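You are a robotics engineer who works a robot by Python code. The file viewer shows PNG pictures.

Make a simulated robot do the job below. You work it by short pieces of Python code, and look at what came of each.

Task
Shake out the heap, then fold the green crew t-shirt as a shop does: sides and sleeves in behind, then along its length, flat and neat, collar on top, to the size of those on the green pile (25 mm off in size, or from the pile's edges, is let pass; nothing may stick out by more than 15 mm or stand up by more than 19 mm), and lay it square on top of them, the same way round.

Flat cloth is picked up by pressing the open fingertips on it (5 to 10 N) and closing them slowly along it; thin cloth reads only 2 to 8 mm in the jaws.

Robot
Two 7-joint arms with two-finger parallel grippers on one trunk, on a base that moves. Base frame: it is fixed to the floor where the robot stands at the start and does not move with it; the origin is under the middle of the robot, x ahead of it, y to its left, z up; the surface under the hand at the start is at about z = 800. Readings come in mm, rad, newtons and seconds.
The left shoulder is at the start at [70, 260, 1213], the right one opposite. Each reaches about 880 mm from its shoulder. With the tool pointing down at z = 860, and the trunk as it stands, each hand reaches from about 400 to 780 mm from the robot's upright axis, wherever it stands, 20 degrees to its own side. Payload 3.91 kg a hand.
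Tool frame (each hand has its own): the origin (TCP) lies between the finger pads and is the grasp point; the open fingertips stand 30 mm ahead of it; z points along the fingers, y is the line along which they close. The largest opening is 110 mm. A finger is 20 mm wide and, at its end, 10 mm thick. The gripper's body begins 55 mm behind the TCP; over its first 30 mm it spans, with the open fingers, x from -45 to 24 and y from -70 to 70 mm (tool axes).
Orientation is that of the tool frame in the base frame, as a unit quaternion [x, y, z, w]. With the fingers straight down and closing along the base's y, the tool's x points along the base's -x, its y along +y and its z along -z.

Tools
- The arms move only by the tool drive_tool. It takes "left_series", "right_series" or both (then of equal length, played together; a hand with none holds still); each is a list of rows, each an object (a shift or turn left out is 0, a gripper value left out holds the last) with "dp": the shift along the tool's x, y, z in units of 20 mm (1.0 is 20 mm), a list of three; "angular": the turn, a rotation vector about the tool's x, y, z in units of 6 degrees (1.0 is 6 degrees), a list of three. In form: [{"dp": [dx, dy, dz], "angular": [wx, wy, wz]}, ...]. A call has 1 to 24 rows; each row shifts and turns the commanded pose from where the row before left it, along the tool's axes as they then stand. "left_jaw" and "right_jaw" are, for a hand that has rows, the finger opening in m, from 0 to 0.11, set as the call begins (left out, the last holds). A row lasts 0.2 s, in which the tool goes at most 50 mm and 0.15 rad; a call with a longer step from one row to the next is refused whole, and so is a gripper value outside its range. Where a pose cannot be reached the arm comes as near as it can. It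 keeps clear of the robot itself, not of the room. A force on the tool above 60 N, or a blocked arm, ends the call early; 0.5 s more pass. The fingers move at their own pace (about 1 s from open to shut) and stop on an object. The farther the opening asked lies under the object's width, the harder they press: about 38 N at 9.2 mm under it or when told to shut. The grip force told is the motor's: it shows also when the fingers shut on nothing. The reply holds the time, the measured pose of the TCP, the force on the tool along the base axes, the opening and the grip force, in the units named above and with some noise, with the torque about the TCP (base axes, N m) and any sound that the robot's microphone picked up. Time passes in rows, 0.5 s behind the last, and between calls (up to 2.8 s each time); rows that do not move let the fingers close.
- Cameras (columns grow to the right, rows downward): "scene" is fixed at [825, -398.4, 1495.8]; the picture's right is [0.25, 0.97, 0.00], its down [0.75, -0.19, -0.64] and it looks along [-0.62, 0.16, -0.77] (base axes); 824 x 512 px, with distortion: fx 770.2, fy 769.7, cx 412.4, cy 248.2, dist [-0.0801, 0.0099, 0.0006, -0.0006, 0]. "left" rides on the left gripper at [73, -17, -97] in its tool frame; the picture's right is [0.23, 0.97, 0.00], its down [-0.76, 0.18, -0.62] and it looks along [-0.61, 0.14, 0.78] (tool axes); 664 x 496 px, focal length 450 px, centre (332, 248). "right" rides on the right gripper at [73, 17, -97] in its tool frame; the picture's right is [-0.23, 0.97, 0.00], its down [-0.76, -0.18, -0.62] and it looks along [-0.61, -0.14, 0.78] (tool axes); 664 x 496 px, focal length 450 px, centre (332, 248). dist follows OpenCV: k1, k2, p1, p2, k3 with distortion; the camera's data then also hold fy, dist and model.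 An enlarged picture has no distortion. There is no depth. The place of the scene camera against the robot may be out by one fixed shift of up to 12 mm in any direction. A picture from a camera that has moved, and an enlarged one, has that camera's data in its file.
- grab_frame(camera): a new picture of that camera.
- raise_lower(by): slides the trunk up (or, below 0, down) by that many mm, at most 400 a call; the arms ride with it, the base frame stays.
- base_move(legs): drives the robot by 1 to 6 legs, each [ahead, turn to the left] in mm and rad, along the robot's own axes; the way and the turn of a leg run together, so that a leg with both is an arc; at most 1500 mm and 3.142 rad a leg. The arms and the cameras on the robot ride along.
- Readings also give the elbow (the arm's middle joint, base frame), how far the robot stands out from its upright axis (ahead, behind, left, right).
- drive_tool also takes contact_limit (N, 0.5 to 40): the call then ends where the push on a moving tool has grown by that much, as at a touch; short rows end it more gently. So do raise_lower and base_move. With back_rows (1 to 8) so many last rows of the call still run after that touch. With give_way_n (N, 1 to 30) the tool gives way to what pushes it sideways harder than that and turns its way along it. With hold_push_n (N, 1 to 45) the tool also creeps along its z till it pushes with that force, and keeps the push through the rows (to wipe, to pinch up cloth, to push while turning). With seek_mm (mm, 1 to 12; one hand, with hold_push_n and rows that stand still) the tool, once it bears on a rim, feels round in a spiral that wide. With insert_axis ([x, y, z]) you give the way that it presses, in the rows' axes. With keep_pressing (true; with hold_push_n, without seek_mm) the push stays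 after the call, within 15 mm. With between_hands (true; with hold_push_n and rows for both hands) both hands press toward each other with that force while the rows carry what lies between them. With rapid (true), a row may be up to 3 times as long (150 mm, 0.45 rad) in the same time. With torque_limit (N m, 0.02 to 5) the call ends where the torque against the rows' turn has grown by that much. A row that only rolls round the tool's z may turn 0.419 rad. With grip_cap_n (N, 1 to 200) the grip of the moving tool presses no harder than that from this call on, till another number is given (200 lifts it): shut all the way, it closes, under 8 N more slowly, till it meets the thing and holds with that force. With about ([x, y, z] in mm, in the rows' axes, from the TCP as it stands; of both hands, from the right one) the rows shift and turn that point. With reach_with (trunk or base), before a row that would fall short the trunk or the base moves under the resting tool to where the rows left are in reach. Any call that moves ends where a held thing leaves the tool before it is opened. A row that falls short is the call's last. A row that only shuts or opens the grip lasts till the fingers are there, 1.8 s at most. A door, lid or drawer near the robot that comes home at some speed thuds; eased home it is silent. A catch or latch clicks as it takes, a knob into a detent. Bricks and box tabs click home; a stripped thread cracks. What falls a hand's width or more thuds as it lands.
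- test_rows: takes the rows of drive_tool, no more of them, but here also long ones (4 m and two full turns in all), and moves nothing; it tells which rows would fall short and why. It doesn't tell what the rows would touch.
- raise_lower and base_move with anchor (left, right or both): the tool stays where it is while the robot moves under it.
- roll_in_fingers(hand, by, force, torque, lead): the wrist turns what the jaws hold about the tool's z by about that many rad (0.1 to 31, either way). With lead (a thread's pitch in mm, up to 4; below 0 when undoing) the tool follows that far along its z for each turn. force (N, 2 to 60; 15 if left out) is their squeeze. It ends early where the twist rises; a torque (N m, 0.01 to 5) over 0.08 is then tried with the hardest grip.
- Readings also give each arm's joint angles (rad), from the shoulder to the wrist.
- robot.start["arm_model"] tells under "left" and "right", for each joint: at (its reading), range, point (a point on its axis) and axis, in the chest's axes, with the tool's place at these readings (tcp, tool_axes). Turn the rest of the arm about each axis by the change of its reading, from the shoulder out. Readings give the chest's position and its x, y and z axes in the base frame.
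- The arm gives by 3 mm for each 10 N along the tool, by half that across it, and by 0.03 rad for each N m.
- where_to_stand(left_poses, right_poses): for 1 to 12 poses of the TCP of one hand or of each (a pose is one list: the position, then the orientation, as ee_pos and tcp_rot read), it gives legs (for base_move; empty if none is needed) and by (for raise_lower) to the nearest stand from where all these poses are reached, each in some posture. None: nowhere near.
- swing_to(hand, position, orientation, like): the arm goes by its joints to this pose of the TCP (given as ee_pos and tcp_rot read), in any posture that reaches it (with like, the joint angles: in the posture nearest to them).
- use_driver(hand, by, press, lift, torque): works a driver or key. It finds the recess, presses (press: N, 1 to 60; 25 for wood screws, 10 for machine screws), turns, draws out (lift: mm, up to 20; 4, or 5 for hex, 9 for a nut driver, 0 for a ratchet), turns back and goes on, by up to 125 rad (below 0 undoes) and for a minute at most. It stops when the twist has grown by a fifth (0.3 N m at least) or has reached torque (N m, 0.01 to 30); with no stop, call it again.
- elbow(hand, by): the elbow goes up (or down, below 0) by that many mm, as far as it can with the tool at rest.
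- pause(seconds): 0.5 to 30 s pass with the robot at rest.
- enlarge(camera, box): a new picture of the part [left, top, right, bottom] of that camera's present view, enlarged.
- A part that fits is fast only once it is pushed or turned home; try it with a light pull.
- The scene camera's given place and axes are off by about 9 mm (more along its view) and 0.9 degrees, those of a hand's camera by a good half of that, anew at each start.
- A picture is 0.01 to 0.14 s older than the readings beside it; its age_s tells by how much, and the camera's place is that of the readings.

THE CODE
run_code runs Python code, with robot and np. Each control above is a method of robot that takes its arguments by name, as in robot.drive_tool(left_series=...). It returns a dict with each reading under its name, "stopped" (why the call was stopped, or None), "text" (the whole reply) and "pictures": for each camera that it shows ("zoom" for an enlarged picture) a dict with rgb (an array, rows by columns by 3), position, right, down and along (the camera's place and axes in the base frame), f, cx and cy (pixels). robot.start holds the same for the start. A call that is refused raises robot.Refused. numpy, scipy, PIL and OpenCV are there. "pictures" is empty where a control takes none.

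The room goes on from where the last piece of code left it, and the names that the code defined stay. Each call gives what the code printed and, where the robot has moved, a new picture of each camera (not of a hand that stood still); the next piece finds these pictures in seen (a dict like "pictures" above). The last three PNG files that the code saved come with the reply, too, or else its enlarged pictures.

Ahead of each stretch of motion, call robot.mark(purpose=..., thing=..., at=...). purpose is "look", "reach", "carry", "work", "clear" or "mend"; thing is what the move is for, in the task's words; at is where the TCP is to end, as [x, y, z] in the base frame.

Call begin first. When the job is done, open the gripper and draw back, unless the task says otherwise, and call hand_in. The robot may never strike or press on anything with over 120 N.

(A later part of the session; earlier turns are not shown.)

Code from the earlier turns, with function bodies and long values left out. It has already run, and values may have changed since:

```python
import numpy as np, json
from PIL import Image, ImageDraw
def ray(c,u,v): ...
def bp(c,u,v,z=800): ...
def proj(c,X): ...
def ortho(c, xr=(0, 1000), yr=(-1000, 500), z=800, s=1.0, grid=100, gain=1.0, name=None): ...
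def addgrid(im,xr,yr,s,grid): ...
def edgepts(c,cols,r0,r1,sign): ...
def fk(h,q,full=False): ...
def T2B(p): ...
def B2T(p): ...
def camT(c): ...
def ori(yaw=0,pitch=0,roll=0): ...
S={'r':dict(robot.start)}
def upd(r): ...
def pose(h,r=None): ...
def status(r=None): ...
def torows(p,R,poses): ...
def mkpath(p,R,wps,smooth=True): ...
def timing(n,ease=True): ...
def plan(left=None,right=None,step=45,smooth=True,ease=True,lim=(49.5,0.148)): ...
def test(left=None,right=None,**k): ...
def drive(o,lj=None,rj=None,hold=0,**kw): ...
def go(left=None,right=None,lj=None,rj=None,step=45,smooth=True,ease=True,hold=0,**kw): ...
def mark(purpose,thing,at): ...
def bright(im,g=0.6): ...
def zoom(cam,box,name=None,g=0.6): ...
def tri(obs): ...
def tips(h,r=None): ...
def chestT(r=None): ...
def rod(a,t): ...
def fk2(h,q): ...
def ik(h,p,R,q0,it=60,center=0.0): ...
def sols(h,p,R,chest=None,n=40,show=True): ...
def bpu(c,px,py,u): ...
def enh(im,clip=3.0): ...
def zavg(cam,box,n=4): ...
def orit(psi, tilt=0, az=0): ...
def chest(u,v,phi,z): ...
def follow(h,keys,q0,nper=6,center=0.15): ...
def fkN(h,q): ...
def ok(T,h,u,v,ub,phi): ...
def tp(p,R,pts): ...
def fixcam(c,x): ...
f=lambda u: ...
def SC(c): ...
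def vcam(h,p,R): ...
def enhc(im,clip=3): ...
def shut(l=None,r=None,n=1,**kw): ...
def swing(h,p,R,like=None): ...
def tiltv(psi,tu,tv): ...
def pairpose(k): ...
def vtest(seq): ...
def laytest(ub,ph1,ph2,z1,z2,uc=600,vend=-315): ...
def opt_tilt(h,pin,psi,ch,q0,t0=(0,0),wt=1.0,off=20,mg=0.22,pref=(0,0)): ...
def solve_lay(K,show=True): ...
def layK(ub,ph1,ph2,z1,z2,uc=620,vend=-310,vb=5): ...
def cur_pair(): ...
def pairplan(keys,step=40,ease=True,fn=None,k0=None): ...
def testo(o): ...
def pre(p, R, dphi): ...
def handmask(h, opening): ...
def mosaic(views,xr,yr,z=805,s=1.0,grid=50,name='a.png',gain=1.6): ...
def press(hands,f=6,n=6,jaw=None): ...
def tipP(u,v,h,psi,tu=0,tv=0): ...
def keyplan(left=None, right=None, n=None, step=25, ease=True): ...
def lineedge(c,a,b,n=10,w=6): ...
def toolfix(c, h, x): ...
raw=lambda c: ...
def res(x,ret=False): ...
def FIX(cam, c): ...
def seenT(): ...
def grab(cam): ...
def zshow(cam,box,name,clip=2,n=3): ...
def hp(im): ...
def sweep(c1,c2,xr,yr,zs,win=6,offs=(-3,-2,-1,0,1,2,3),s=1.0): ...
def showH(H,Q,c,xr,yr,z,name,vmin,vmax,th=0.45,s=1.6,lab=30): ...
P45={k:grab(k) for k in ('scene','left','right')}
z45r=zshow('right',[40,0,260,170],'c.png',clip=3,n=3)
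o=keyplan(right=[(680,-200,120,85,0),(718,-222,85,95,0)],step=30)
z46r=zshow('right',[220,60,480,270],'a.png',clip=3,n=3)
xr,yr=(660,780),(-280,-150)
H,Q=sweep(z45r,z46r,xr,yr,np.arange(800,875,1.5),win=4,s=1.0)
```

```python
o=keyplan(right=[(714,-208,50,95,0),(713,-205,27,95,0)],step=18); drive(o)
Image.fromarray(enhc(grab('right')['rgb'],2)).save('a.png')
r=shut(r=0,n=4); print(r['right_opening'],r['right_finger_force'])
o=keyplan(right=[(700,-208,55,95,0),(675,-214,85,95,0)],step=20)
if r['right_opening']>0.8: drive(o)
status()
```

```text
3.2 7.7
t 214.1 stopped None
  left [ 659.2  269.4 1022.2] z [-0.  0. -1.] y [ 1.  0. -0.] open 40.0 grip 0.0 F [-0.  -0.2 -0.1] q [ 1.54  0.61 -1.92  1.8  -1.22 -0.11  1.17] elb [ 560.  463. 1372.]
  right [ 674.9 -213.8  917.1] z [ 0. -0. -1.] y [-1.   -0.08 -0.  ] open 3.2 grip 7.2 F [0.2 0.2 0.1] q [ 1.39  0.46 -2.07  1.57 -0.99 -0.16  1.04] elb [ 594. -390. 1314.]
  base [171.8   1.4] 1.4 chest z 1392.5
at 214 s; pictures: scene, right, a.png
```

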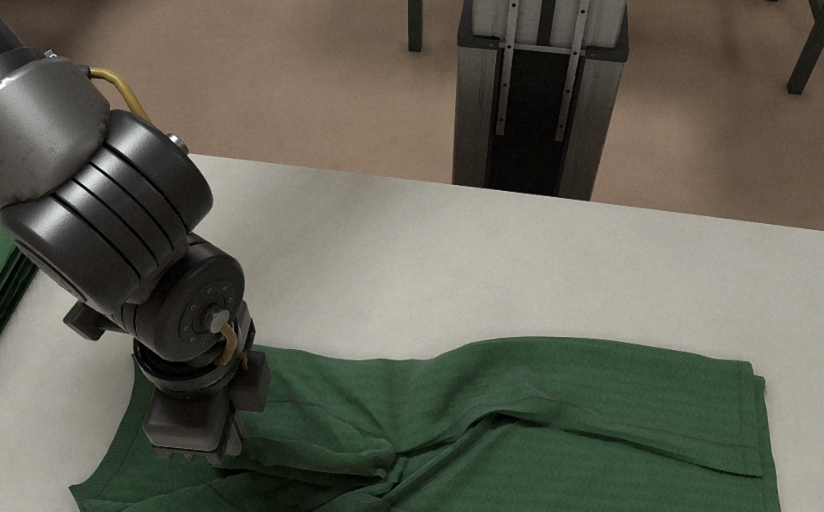

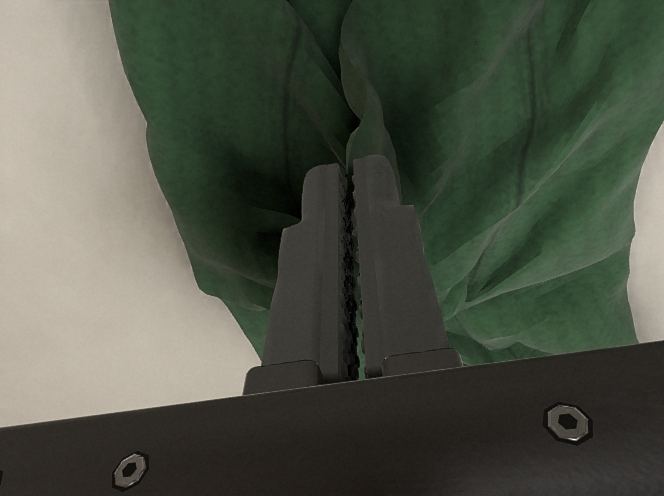

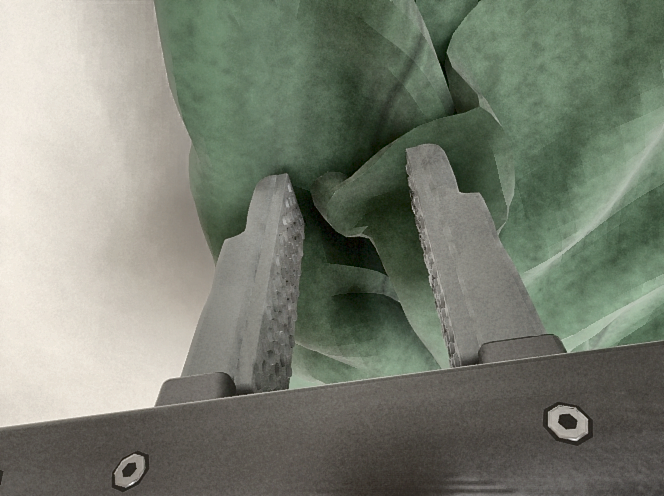

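```python
o=keyplan(left=[(560,245,110,270,0),(508,232,40,270,0),(505,232,10,270,0)],step=40)
if testo(o): drive(o,lj=24)
press(['left'],f=4,n=5)
o=keyplan(right=[(595,-222,150,93,3),(485,-236,172,90,6),(385,-248,135,90,10),(315,-254,70,90,12),(288,-256,30,90,12)],step=30)
if testo(o): drive(o)
status(); P47={k:grab(k) for k in ('scene','left','right')}
_=mosaic([(P47['scene'],None,0),(P47['left'],'left',24)],(240,800),(-460,320),z=808,s=1.3,name='a.png')
```

```text
7 rows: every row is in reach
16 rows: right hand would fall short: row 8, 9, 10, 11, 12 (row 8: joint 3, 4 at its end (1 is at the shoulder); short by 6.0 mm and 0.0 rad; another posture of the arm reaches the last pose; with reach_with the robot looks for a place from which the rows are in reach)
t 217.8 stopped None
  left [505.4 232.1 836.2] z [ 0.01 -0.   -1.  ] y [1.   0.   0.01] open 24.2 grip 0.1 F [ 0.  -0.3  1.6] q [ 1.09  0.53 -2.08  1.86 -0.92 -0.6   1.22] elb [ 528.  441. 1223.]
  right [ 675.  -213.7  916.8] z [-0. -0. -1.] y [-1.   -0.08  0.  ] open 3.2 grip 7.4 F [ 0.1 -0.3  0.1] q [ 1.39  0.45 -2.07  1.57 -1.   -0.16  1.04] elb [ 594. -390. 1314.]
  base [171.8   1.4] 1.4 chest z 1391.9
at 218 s; pictures: scene, left, a.png
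```

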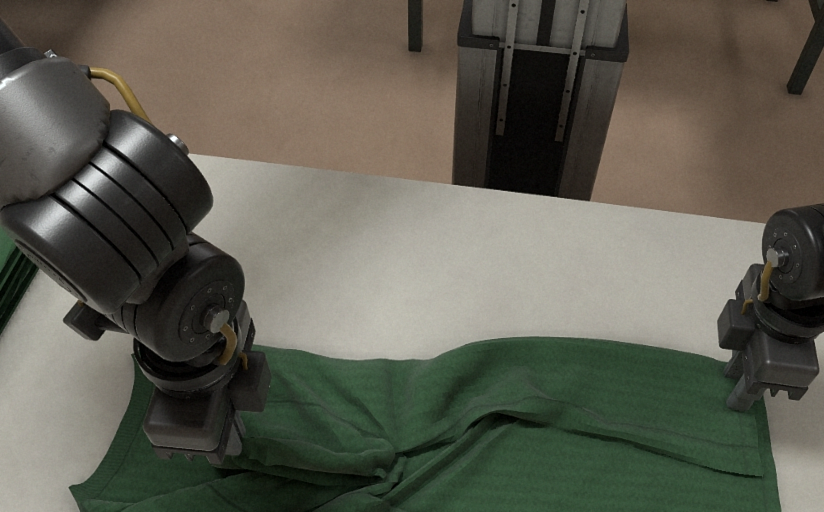

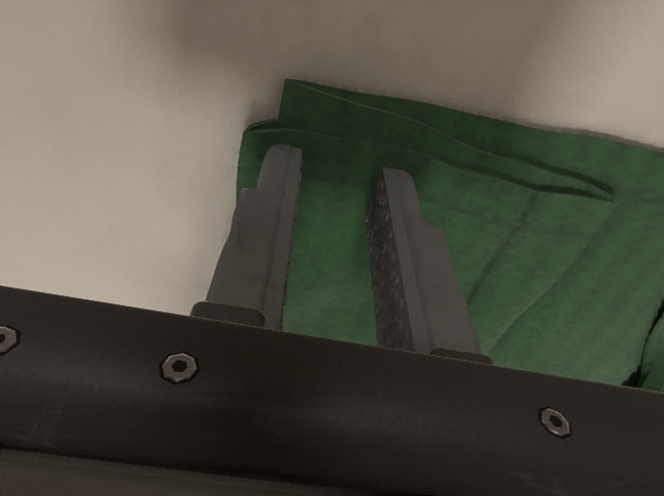

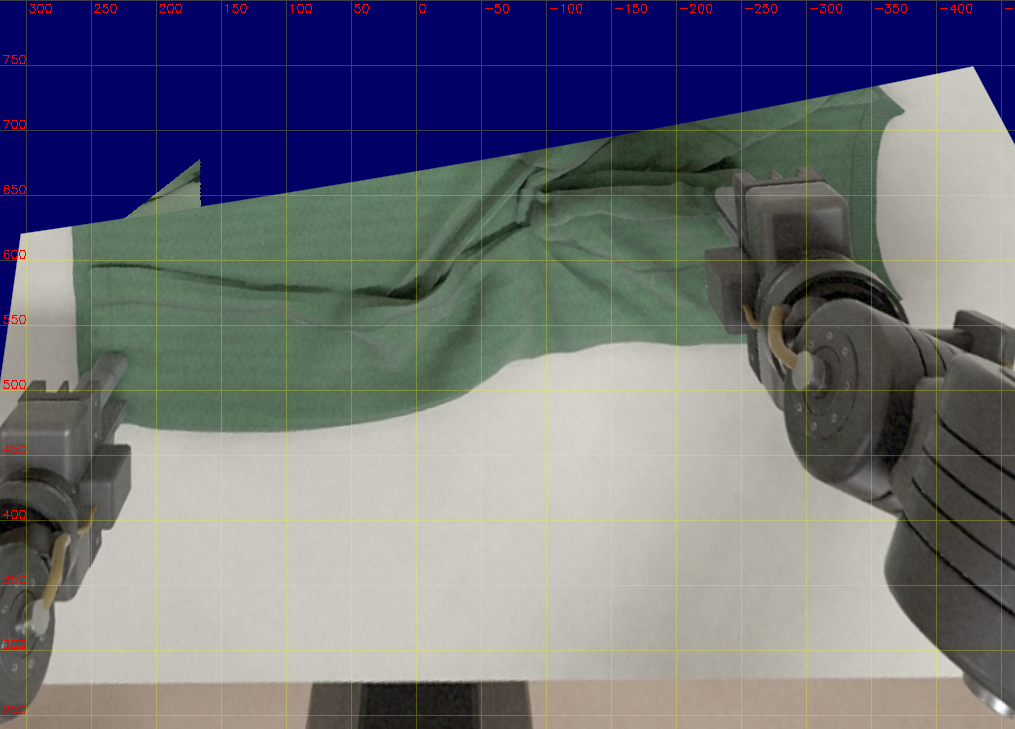

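```python
for t_ in (-10,-18,-26):
    o=keyplan(right=[(595,-222,150,93,t_*.3),(485,-236,170,90,t_*.7),(385,-248,130,90,t_),(315,-254,68,90,t_),(288,-256,30,90,t_)],step=30)
    if testo(o): drive(o); break
status(); P47={k:grab(k) for k in ('scene','left','right')}
_=mosaic([(P47['scene'],None,0),(P47['left'],'left',24)],(240,800),(-460,320),z=808,s=1.3,name='a.png')
```

```text
16 rows: every row is in reach
t 221.7 stopped None
  left [505.4 231.8 836.1] z [ 0.01 -0.   -1.  ] y [1.   0.   0.01] open 24.0 grip 0.1 F [ 0.5 -0.6  1.3] q [ 1.09  0.53 -2.08  1.86 -0.92 -0.6   1.21] elb [ 528.  441. 1223.]
  right [ 293.4 -257.2  861.2] z [-0.17  0.   -0.98] y [-0.98 -0.    0.17] open 3.0 grip 7.4 F [ 0.3  0.1 -0.4] q [ 0.82  0.68 -2.15  2.26 -1.02 -0.93  1.46] elb [ 468. -469. 1169.]
  base [171.8   1.4] 1.4 chest z 1392.2
at 222 s; pictures: scene, right, a.png
```

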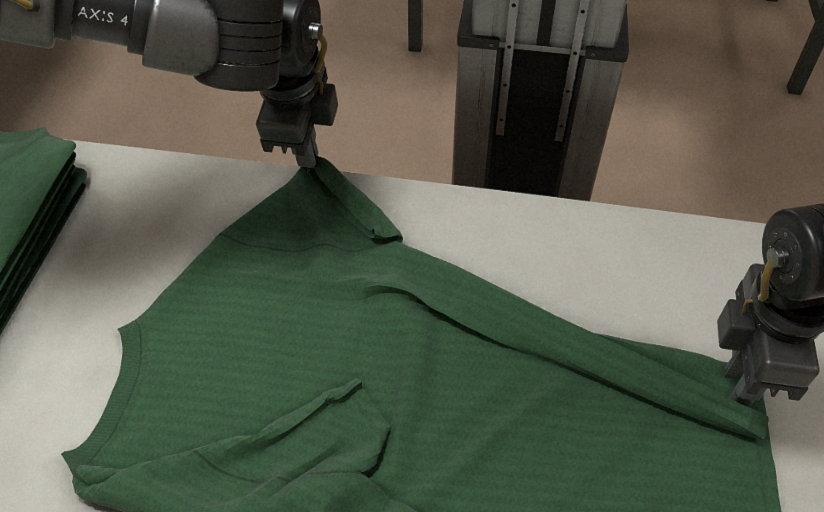

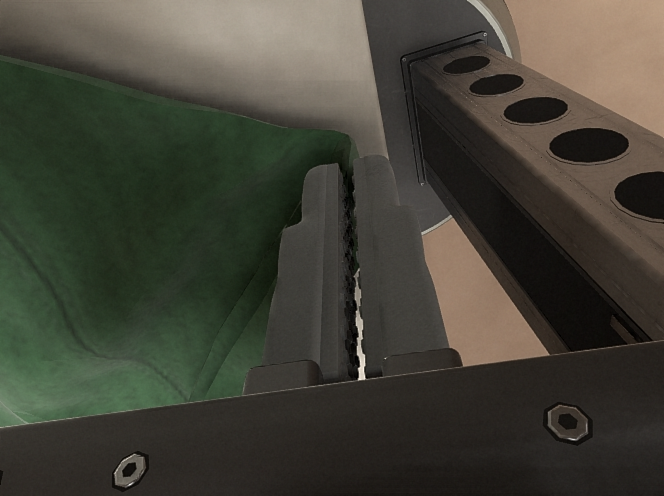

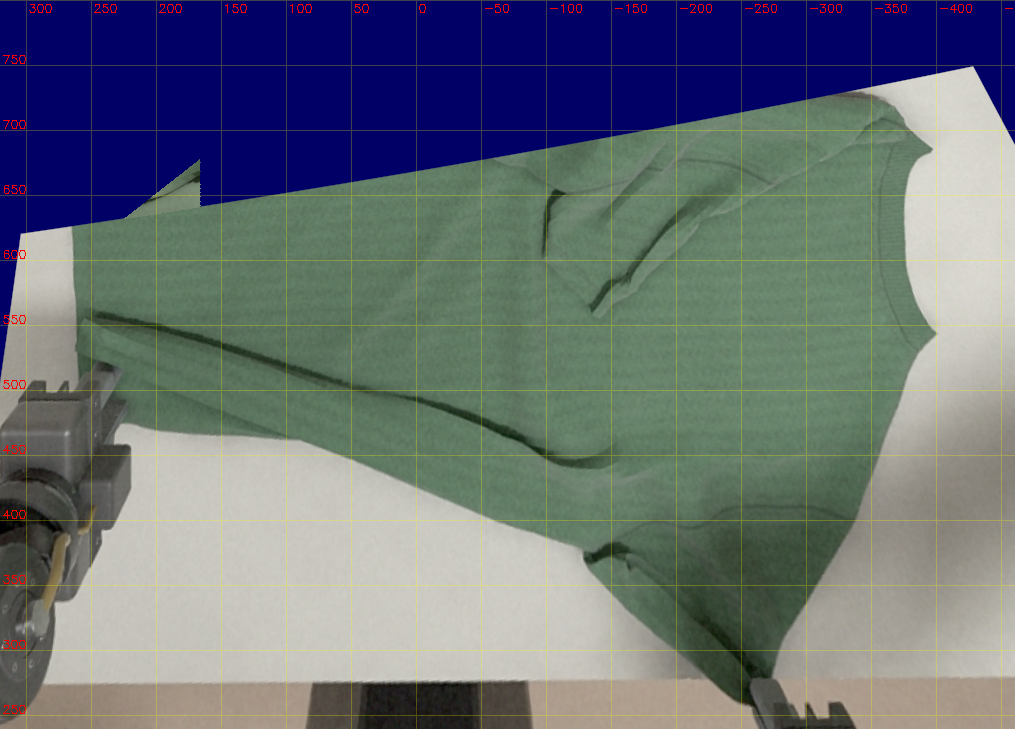

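```python
o=keyplan(right=[(290,-266,22,90,-10),(303,-264,9,90,-5)],step=14)
if testo(o): drive(o)
shut(r=24)
mark('mend','far sleeve and far hem corner of the t-shirt',[565,-140,850])
o=keyplan(left=[(503,232,30,270,0),(520,240,90,270,0),(600,240,100,270,0),(648,236,75,270,0)],right=[(298,-264,35,90,-5),(330,-255,85,90,-3),(470,-215,130,90,0),(570,-190,105,90,0)],step=40)
if testo(o): drive(o,lj=28,rj=50)
status(); P48={k:grab(k) for k in ('scene','left','right')}
_=mosaic([(P48['right'],'right',50),(P48['left'],'left',28),(P48['scene'],None,0)],(240,800),(-460,320),z=808,s=1.3,name='a.png')
```

```text
3 rows: every row is in reach
10 rows: every row is in reach
t 226.4 stopped None
  left [647.6 235.7 906.9] z [-0.  0. -1.] y [ 1.   -0.01 -0.  ] open 28.0 grip 0.0 F [ 0.1 -0.3 -0.2] q [ 1.31  0.48 -1.97  1.6  -1.06 -0.24  1.08] elb [ 569.  421. 1290.]
  right [ 569.5 -190.9  937.6] z [-0.  0. -1.] y [-1.  0.  0.] open 50.0 grip 0.1 F [ 0.1 -0.2  0.2] q [ 1.36  0.5  -2.03  1.98 -1.11 -0.39  1.46] elb [ 586. -403. 1305.]
  base [171.8   1.4] 1.4 chest z 1392.2
at 226 s; pictures: scene, right, left, a.png
```

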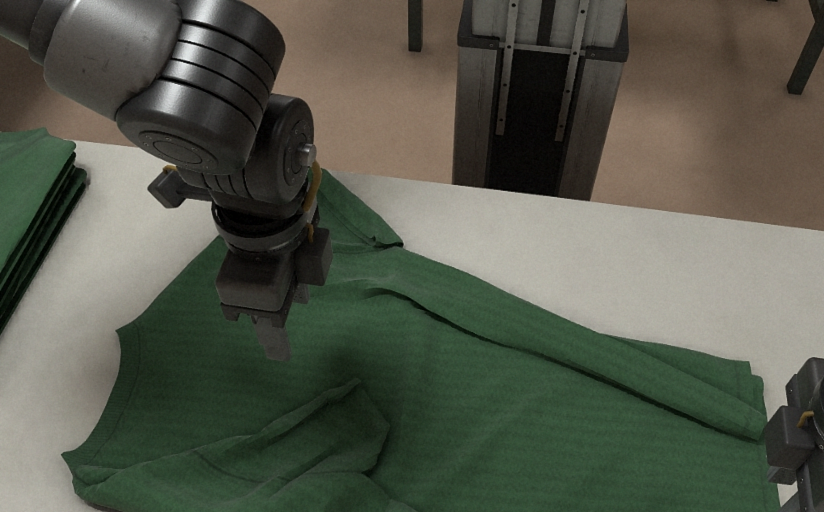

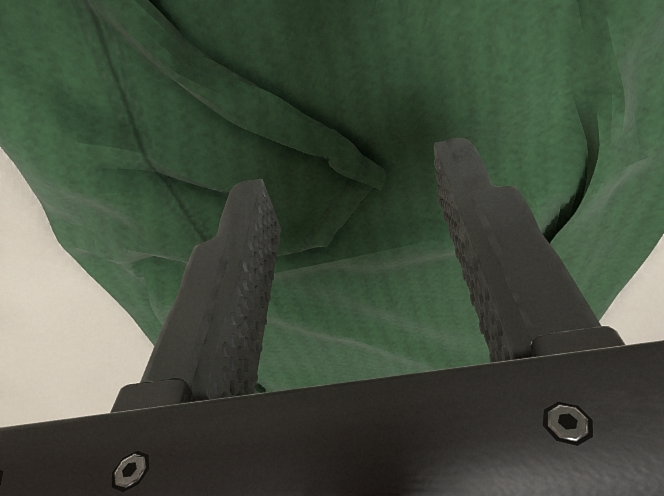

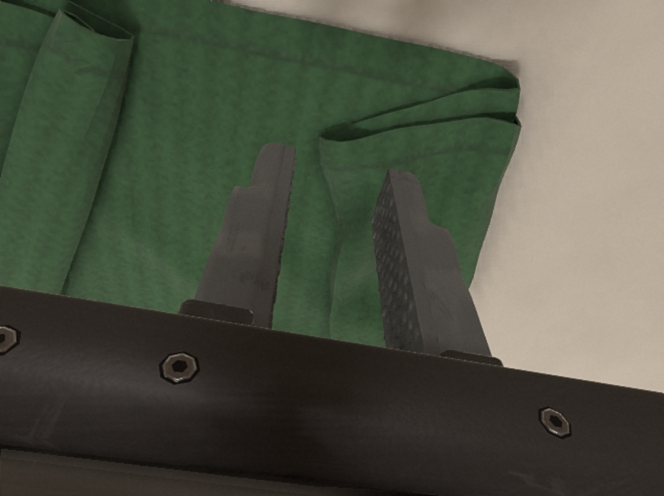

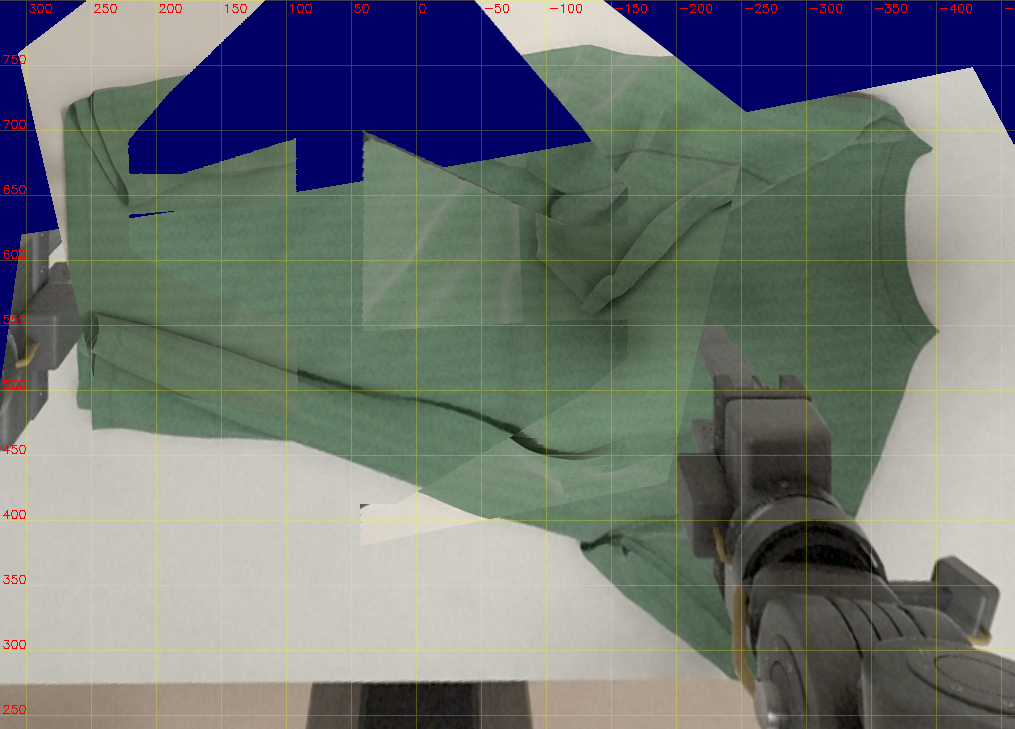

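```python
print('tip',tri([(P48['right'],383,187),(P48['scene'],360,381)]),'hem corner',np.round(bp(P48['left'],[320,337],[136,220],810)))
upd(robot.raise_lower(by=-130,anchor='both'))
o=keyplan(left=[(652,212,35,270,0),(653,208,10,270,0)],right=[(571,-146,45,90,0),(571,-139,11,90,0)],step=22)
if testo(o): drive(o,lj=28,rj=30)
status()
```

```text
tip (array([ 562.8, -133.8,  817.4]), [1.1, 1.1]) hem corner [[642. 223. 810.]
 [660. 179. 810.]]
6 rows: every row is in reach
t 230.6 stopped None
  left [653.2 207.8 841.4] z [-0. -0. -1.] y [ 1.  0. -0.] open 28.0 grip 0.0 F [ 0.2 -0.2 -0.1] q [ 1.43  0.45 -1.92  1.72 -1.18 -0.18  1.23] elb [ 582.  411. 1201.]
  right [ 570.7 -139.8  842.4] z [ 0.  0. -1.] y [-1.  0. -0.] open 30.0 grip 0.0 F [ 0.1 -0.2  0.2] q [ 1.45  0.35 -2.03  2.02 -1.16 -0.32  1.65] elb [ 611. -350. 1204.]
  base [171.8   1.4] 1.4 chest z 1262.2
at 231 s; pictures: scene, right, left
```

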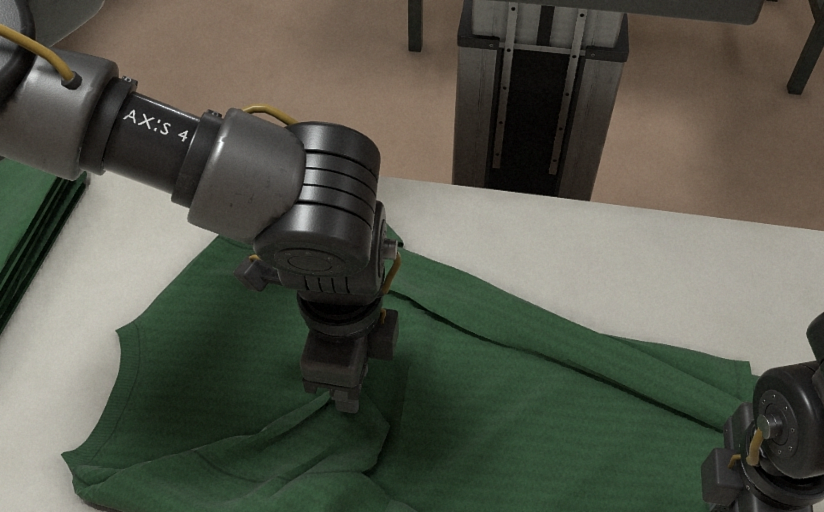

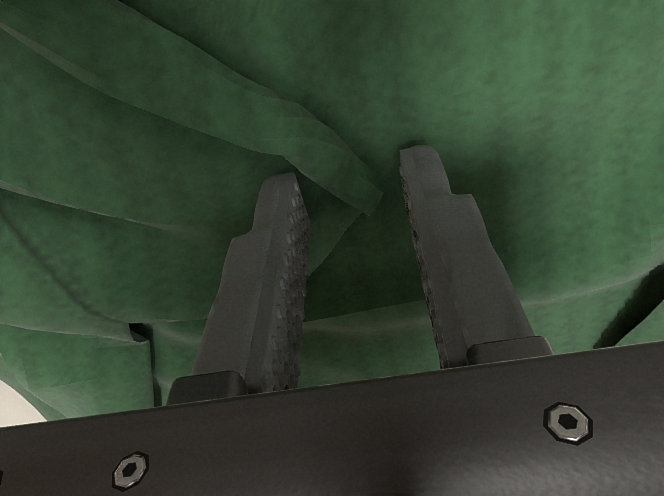

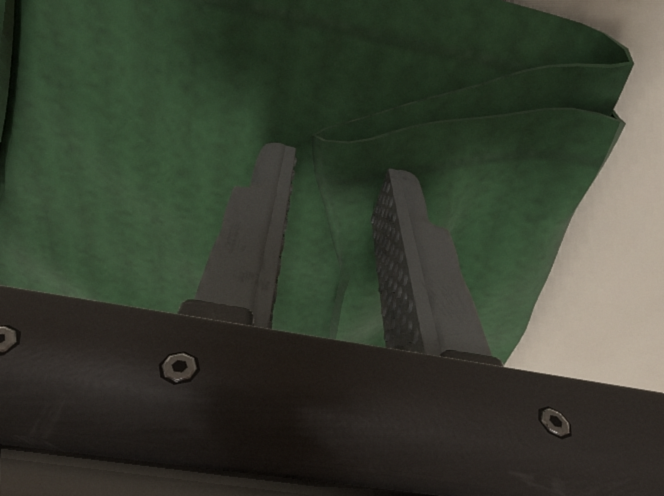

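```python
drive(keyplan(left=[(655,209,6,270,0)],right=[(571,-140,8,90,0)],step=10))
press(['left'],f=3,n=4)
r=shut(l=0,r=0,n=4); print(r['left_opening'],r['right_opening'])
o=keyplan(left=[(660,211,20,270,0),(672,216,42,270,0)],right=[(576,-141,25,90,0),(596,-146,60,90,0)],step=18)
if r['left_opening']>0.8 and r['right_opening']>0.8: drive(o)
status()
```

```text
2.4 2.2
t 235.8 stopped None
  left [672.1 216.4 873.4] z [-0.  0. -1.] y [ 1.  0. -0.] open 2.4 grip 37.7 F [ 0.7 -0.1  0.2] q [ 1.48  0.46 -1.89  1.7  -1.23 -0.12  1.21] elb [ 583.  415. 1222.]
  right [ 596.  -145.5  892.1] z [ 0.  0. -1.] y [-1.  0. -0.] open 2.2 grip 38.1 F [ 0.3  0.  -0.3] q [ 1.56  0.38 -1.97  2.04 -1.21 -0.19  1.65] elb [ 611. -362. 1245.]
  base [171.8   1.4] 1.4 chest z 1262.1
at 236 s; pictures: scene, right, left
```

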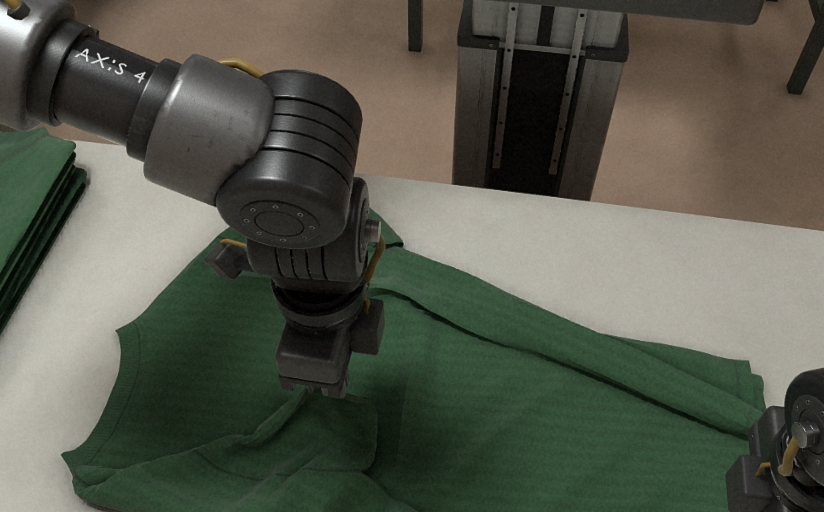

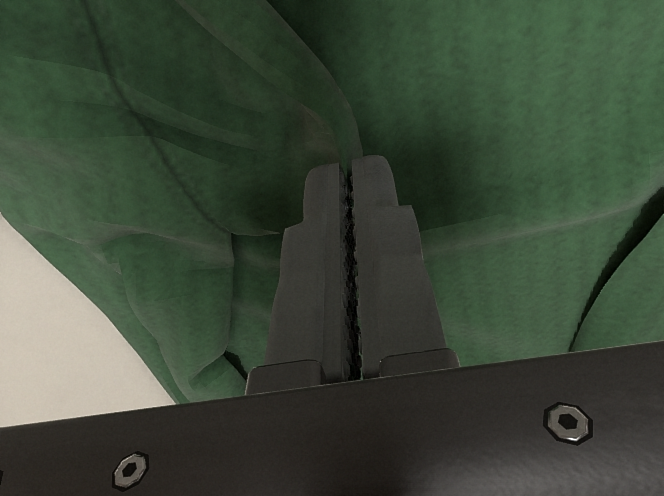

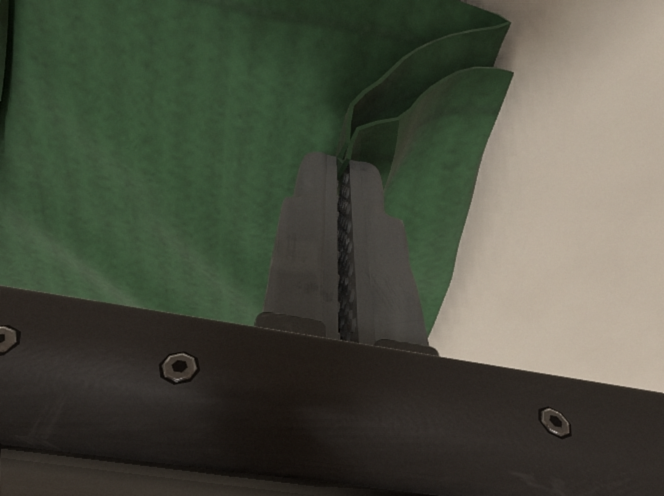

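```python
for t_ in (15,25,35):
    o=keyplan(left=[(700,222,68,270,0),(740,230,82,270,0),(785,239,60,270,0),(812,244,28,270,0),(822,245,10,270,0)],
          right=[(665,-155,135,90,t_*.2),(755,-165,165,90,t_*.4),(860,-175,115,90,t_*.8),(922,-180,48,90,t_),(938,-181,13,90,t_)],step=30)
    if testo(o): drive(o); break
status(); P49={k:grab(k) for k in ('scene','left','right')}
_=mosaic([(P49['scene'],None,0),(P49['right'],'right',3),(P49['left'],'left',3)],(240,1020),(-460,320),z=806,s=1.2,name='a.png')
```

```text
15 rows: right hand would fall short: row 15 (row 15: joint 3 at its end (1 is at the shoulder); short by 8.0 mm and 0.0 rad; another posture of the arm reaches the last pose; with reach_with the robot looks for a place from which the rows are in reach)
15 rows: every row is in reach
t 239.5 stopped None
  left [822.1 244.3 841.5] z [-0.  0. -1.] y [ 1. -0. -0.] open 2.4 grip 37.6 F [-0.1 -0.6  0.2] q [ 1.45  0.16 -2.11  0.76 -1.08  0.3   0.68] elb [ 609.  307. 1200.]
  right [ 925.7 -181.5  840.8] z [ 0.41 -0.   -0.91] y [-0.91 -0.   -0.41] open 2.2 grip 37.7 F [-0.3  0.1  0.2] q [ 1.4   0.12 -2.1   0.68 -0.75  0.01  0.76] elb [ 619. -265. 1182.]
  base [171.8   1.4] 1.4 chest z 1261.9
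at 240 s; pictures: scene, right, left, a.png
```

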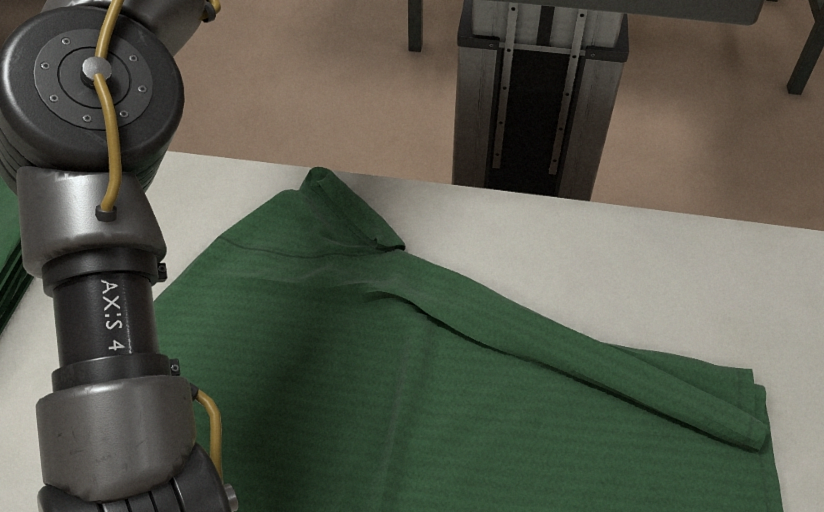

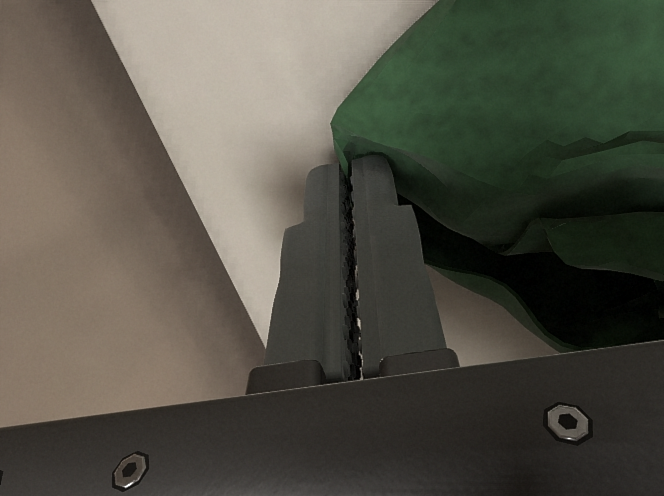

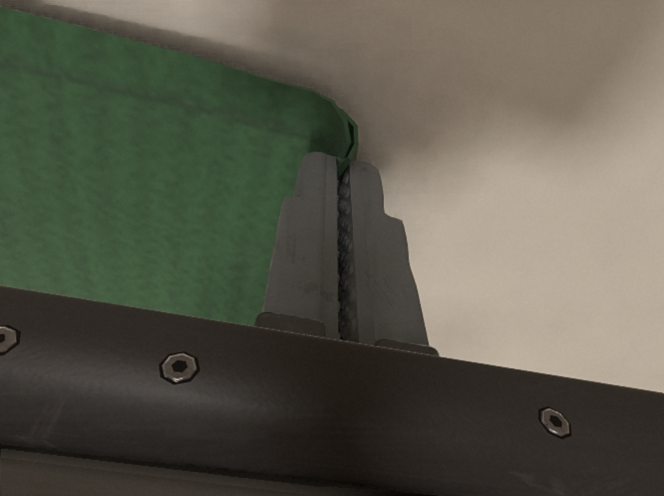

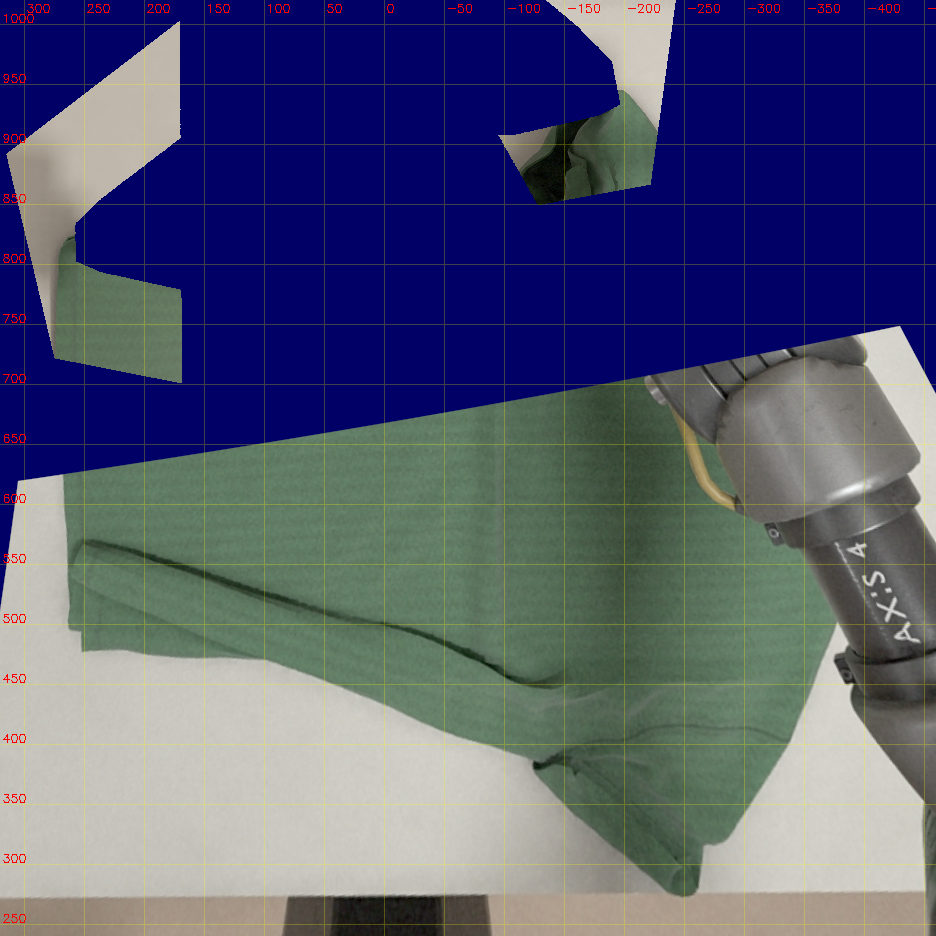

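```python
drive(keyplan(right=[(936,-202,13,90,25)],step=8)); print(np.round(B2T(S['r']['right_wrist_force']),1))
shut(r=24)
o=keyplan(right=[(926,-202,40,90,22),(890,-240,110,90,10),(872,-250,130,90,6)],step=35)
if testo(o): drive(o,rj=70)
status(); P50={k:grab(k) for k in ('scene','left','right')}
_=mosaic([(P50['right'],'right',70),(P50['scene'],None,0),(P50['left'],'left',3)],(240,1020),(-460,320),z=808,s=1.2,name='a.png')
z50=zshow('right',[200,0,560,300],'b.png',clip=3)
```

```text
[0.2 0.6 0.3]
5 rows: every row is in reach
t 243.4 stopped None
  left [822.3 243.5 841.4] z [-0.  0. -1.] y [ 1. -0. -0.] open 2.4 grip 38.0 F [-0.4 -0.6  0.4] q [ 1.45  0.16 -2.11  0.75 -1.08  0.31  0.68] elb [ 609.  306. 1200.]
  right [ 867.4 -249.6  961.7] z [ 0.11 -0.   -0.99] y [-0.99  0.   -0.11] open 70.2 grip 0.1 F [0.1 0.  0. ] q [ 1.68  0.29 -2.09  0.93 -1.13  0.29  0.73] elb [ 620. -330. 1286.]
  base [171.8   1.4] 1.4 chest z 1262.4
at 243 s; pictures: scene, right, a.png, b.png
```

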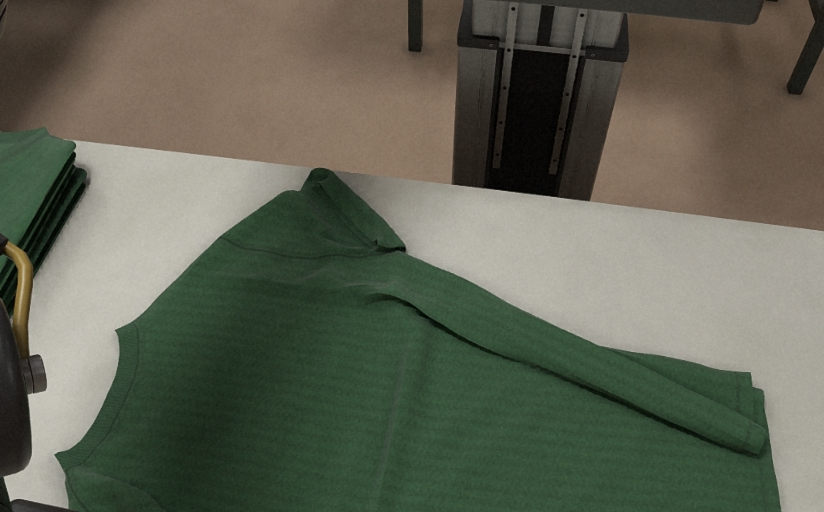

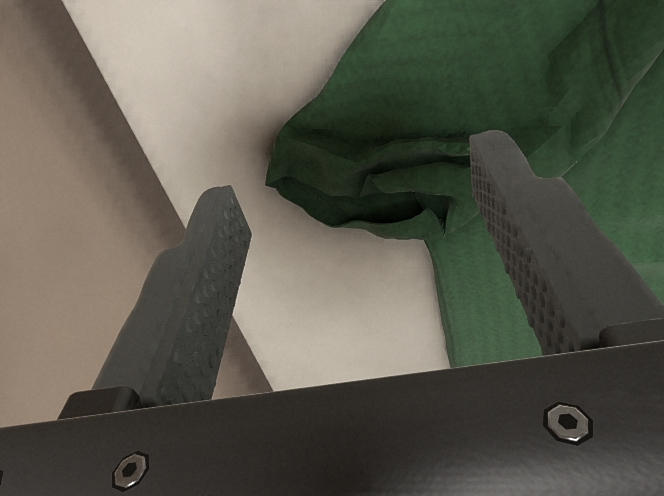

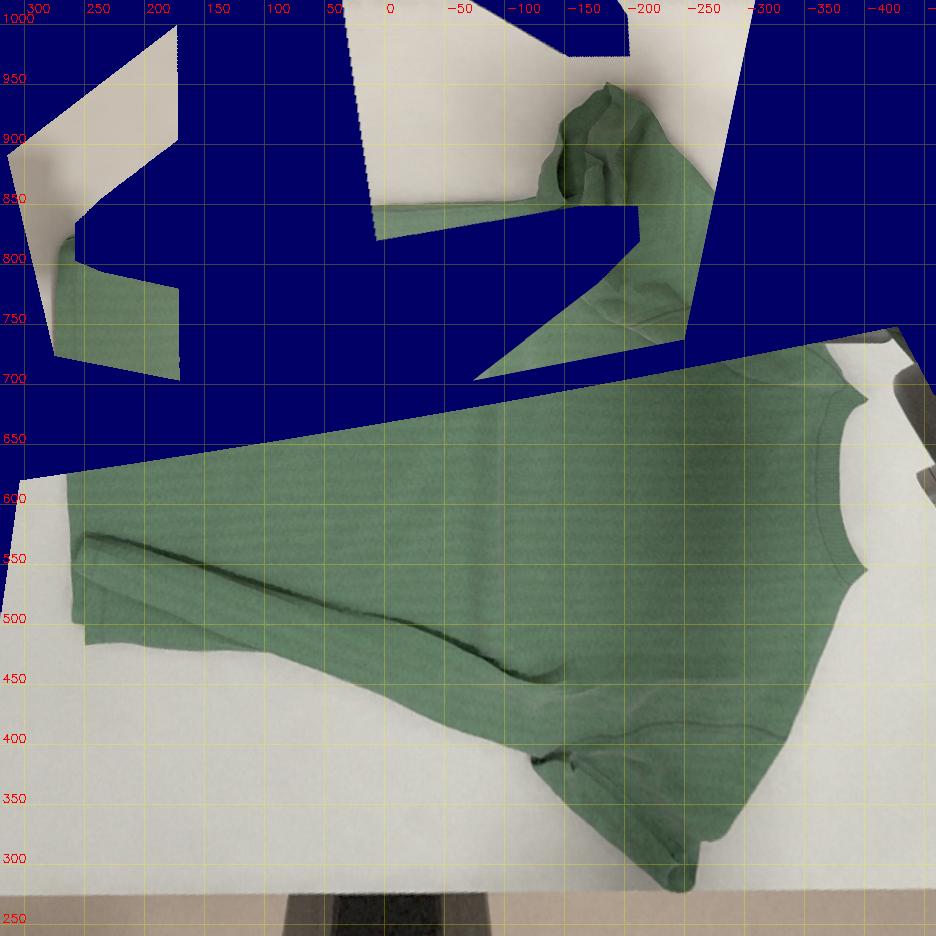

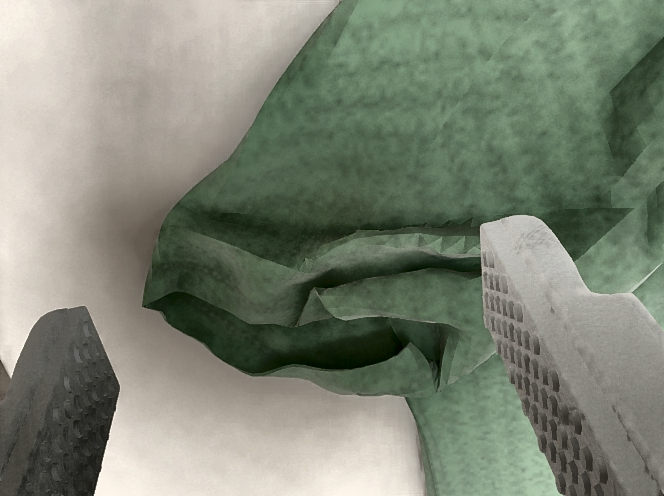

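```python
o=keyplan(right=[(880,-200,90,90,10),(880,-184,62,90,14)],step=30)
if testo(o): drive(o,rj=30)
z51=zshow('right',[230,80,470,280],'a.png',clip=3); print(np.round(proj(z51,[bp(z50,315,290,z) for z in (810,820,830,840)])),[np.round(bp(z50,315,290,z)) for z in (810,820,830,840)])
```

```text
4 rows: every row is in reach
[[394.  94.]
 [387.  86.]
 [378.  76.]
 [368.  65.]] [array([ 884., -182.,  810.]), array([ 882., -188.,  820.]), array([ 881., -194.,  830.]), array([ 879., -200.,  840.])]
at 245 s; pictures: scene, right, a.png
```

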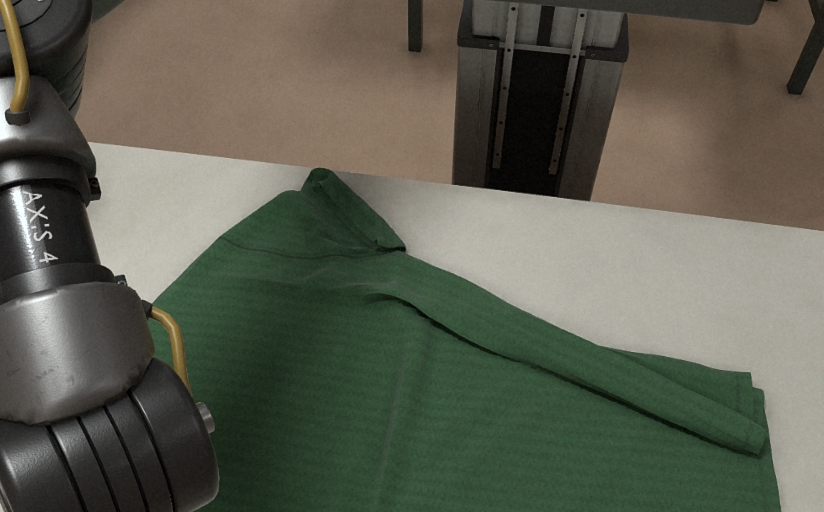

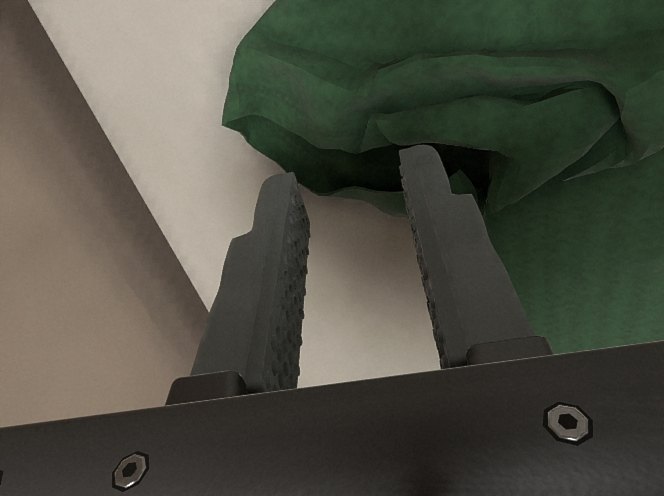

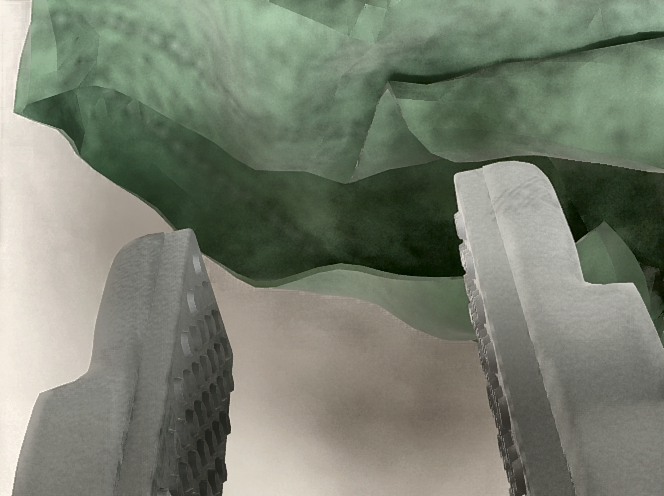

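```python
for t_ in (6,10,14):
    o=keyplan(right=[(888,-184,35,90,t_+2),(889,-183,8,90,t_)],step=16)
    if testo(o): drive(o); break
Image.fromarray(enhc(grab('right')['rgb'],2)).save('a.png')
r=shut(r=0,n=4); print(r['right_opening'],r['right_finger_force'])
for t_ in (30,38):
    o=keyplan(right=[(888,-195,45,90,15),(910,-235,70,90,24),(945,-258,45,90,t_)],step=22)
    if r['right_opening']>0.8 and testo(o): drive(o); break
status()
```

```text
4 rows: every row is in reach
0.4 0.1
t 251.9 stopped None
  left [822.3 243.5 841.5] z [-0.  0. -1.] y [ 1. -0. -0.] open 2.4 grip 38.0 F [ 0.5 -0.3 -0.1] q [ 1.45  0.16 -2.11  0.75 -1.08  0.31  0.68] elb [ 609.  306. 1200.]
  right [ 885.7 -183.1  839.3] z [ 0.1   0.   -0.99] y [-0.99  0.   -0.1 ] open 0.4 grip 0.1 F [-0.1 -0.3  0.1] q [ 1.36 -0.08 -2.48  0.3  -0.88  0.66  0.79] elb [ 610. -197. 1162.]
  base [171.8   1.4] 1.4 chest z 1262.3
at 252 s; pictures: scene, right, a.png
```

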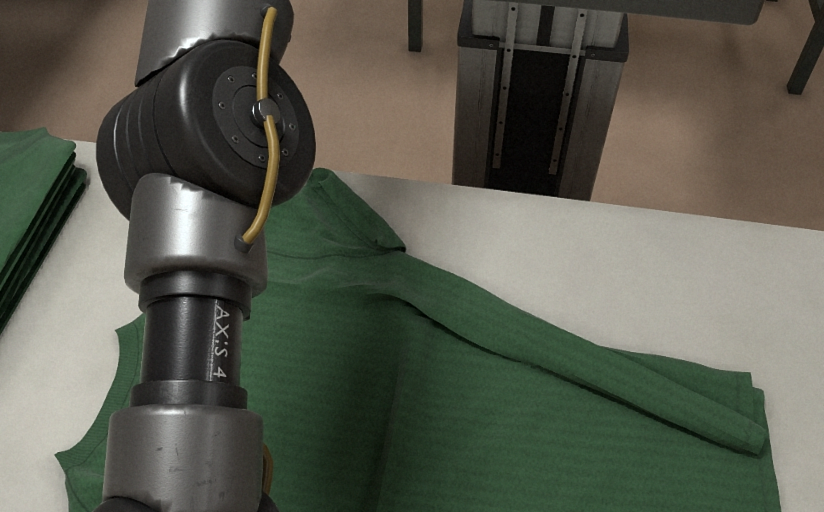

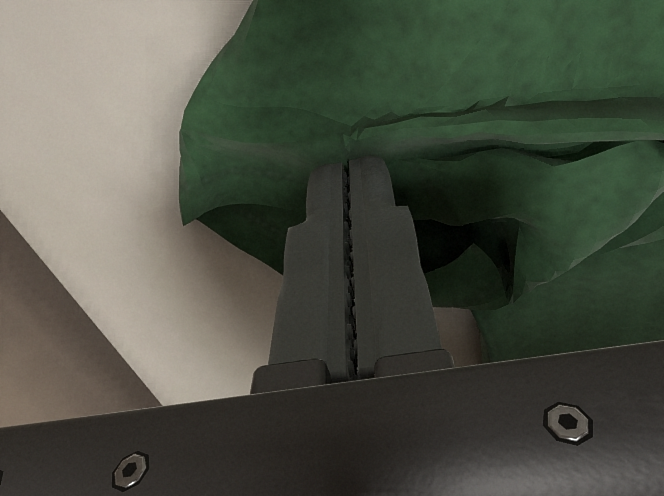

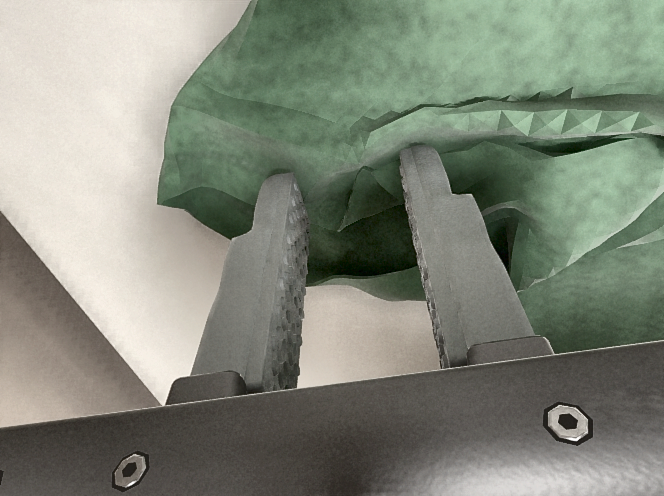

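```python
P52=grab('right')
o=keyplan(right=[(886,-184,35,100,8),(880,-188,60,140,12),(874,-190,55,180,14)],step=25)
if testo(o): drive(o,rj=28)
z53=zshow('right',[200,40,500,290],'a.png',clip=3); P53=grab('right'); status()
```

```text
13 rows: every row is in reach
t 254.9 stopped None
  left [822.4 243.5 841.6] z [-0.  0. -1.] y [ 1. -0. -0.] open 2.4 grip 37.8 F [ 0.3 -0.2  0.1] q [ 1.45  0.16 -2.11  0.75 -1.08  0.31  0.68] elb [ 609.  306. 1200.]
  right [ 866.4 -190.1  886.4] z [ 0.24  0.   -0.97] y [ 0. -1. -0.] open 28.4 grip 0.0 F [0.3 0.1 0.3] q [ 1.6   0.22 -2.22  1.06 -0.85  0.12 -0.59] elb [ 624. -304. 1253.]
  base [171.8   1.4] 1.4 chest z 1262.2
at 255 s; pictures: scene, right, a.png
```

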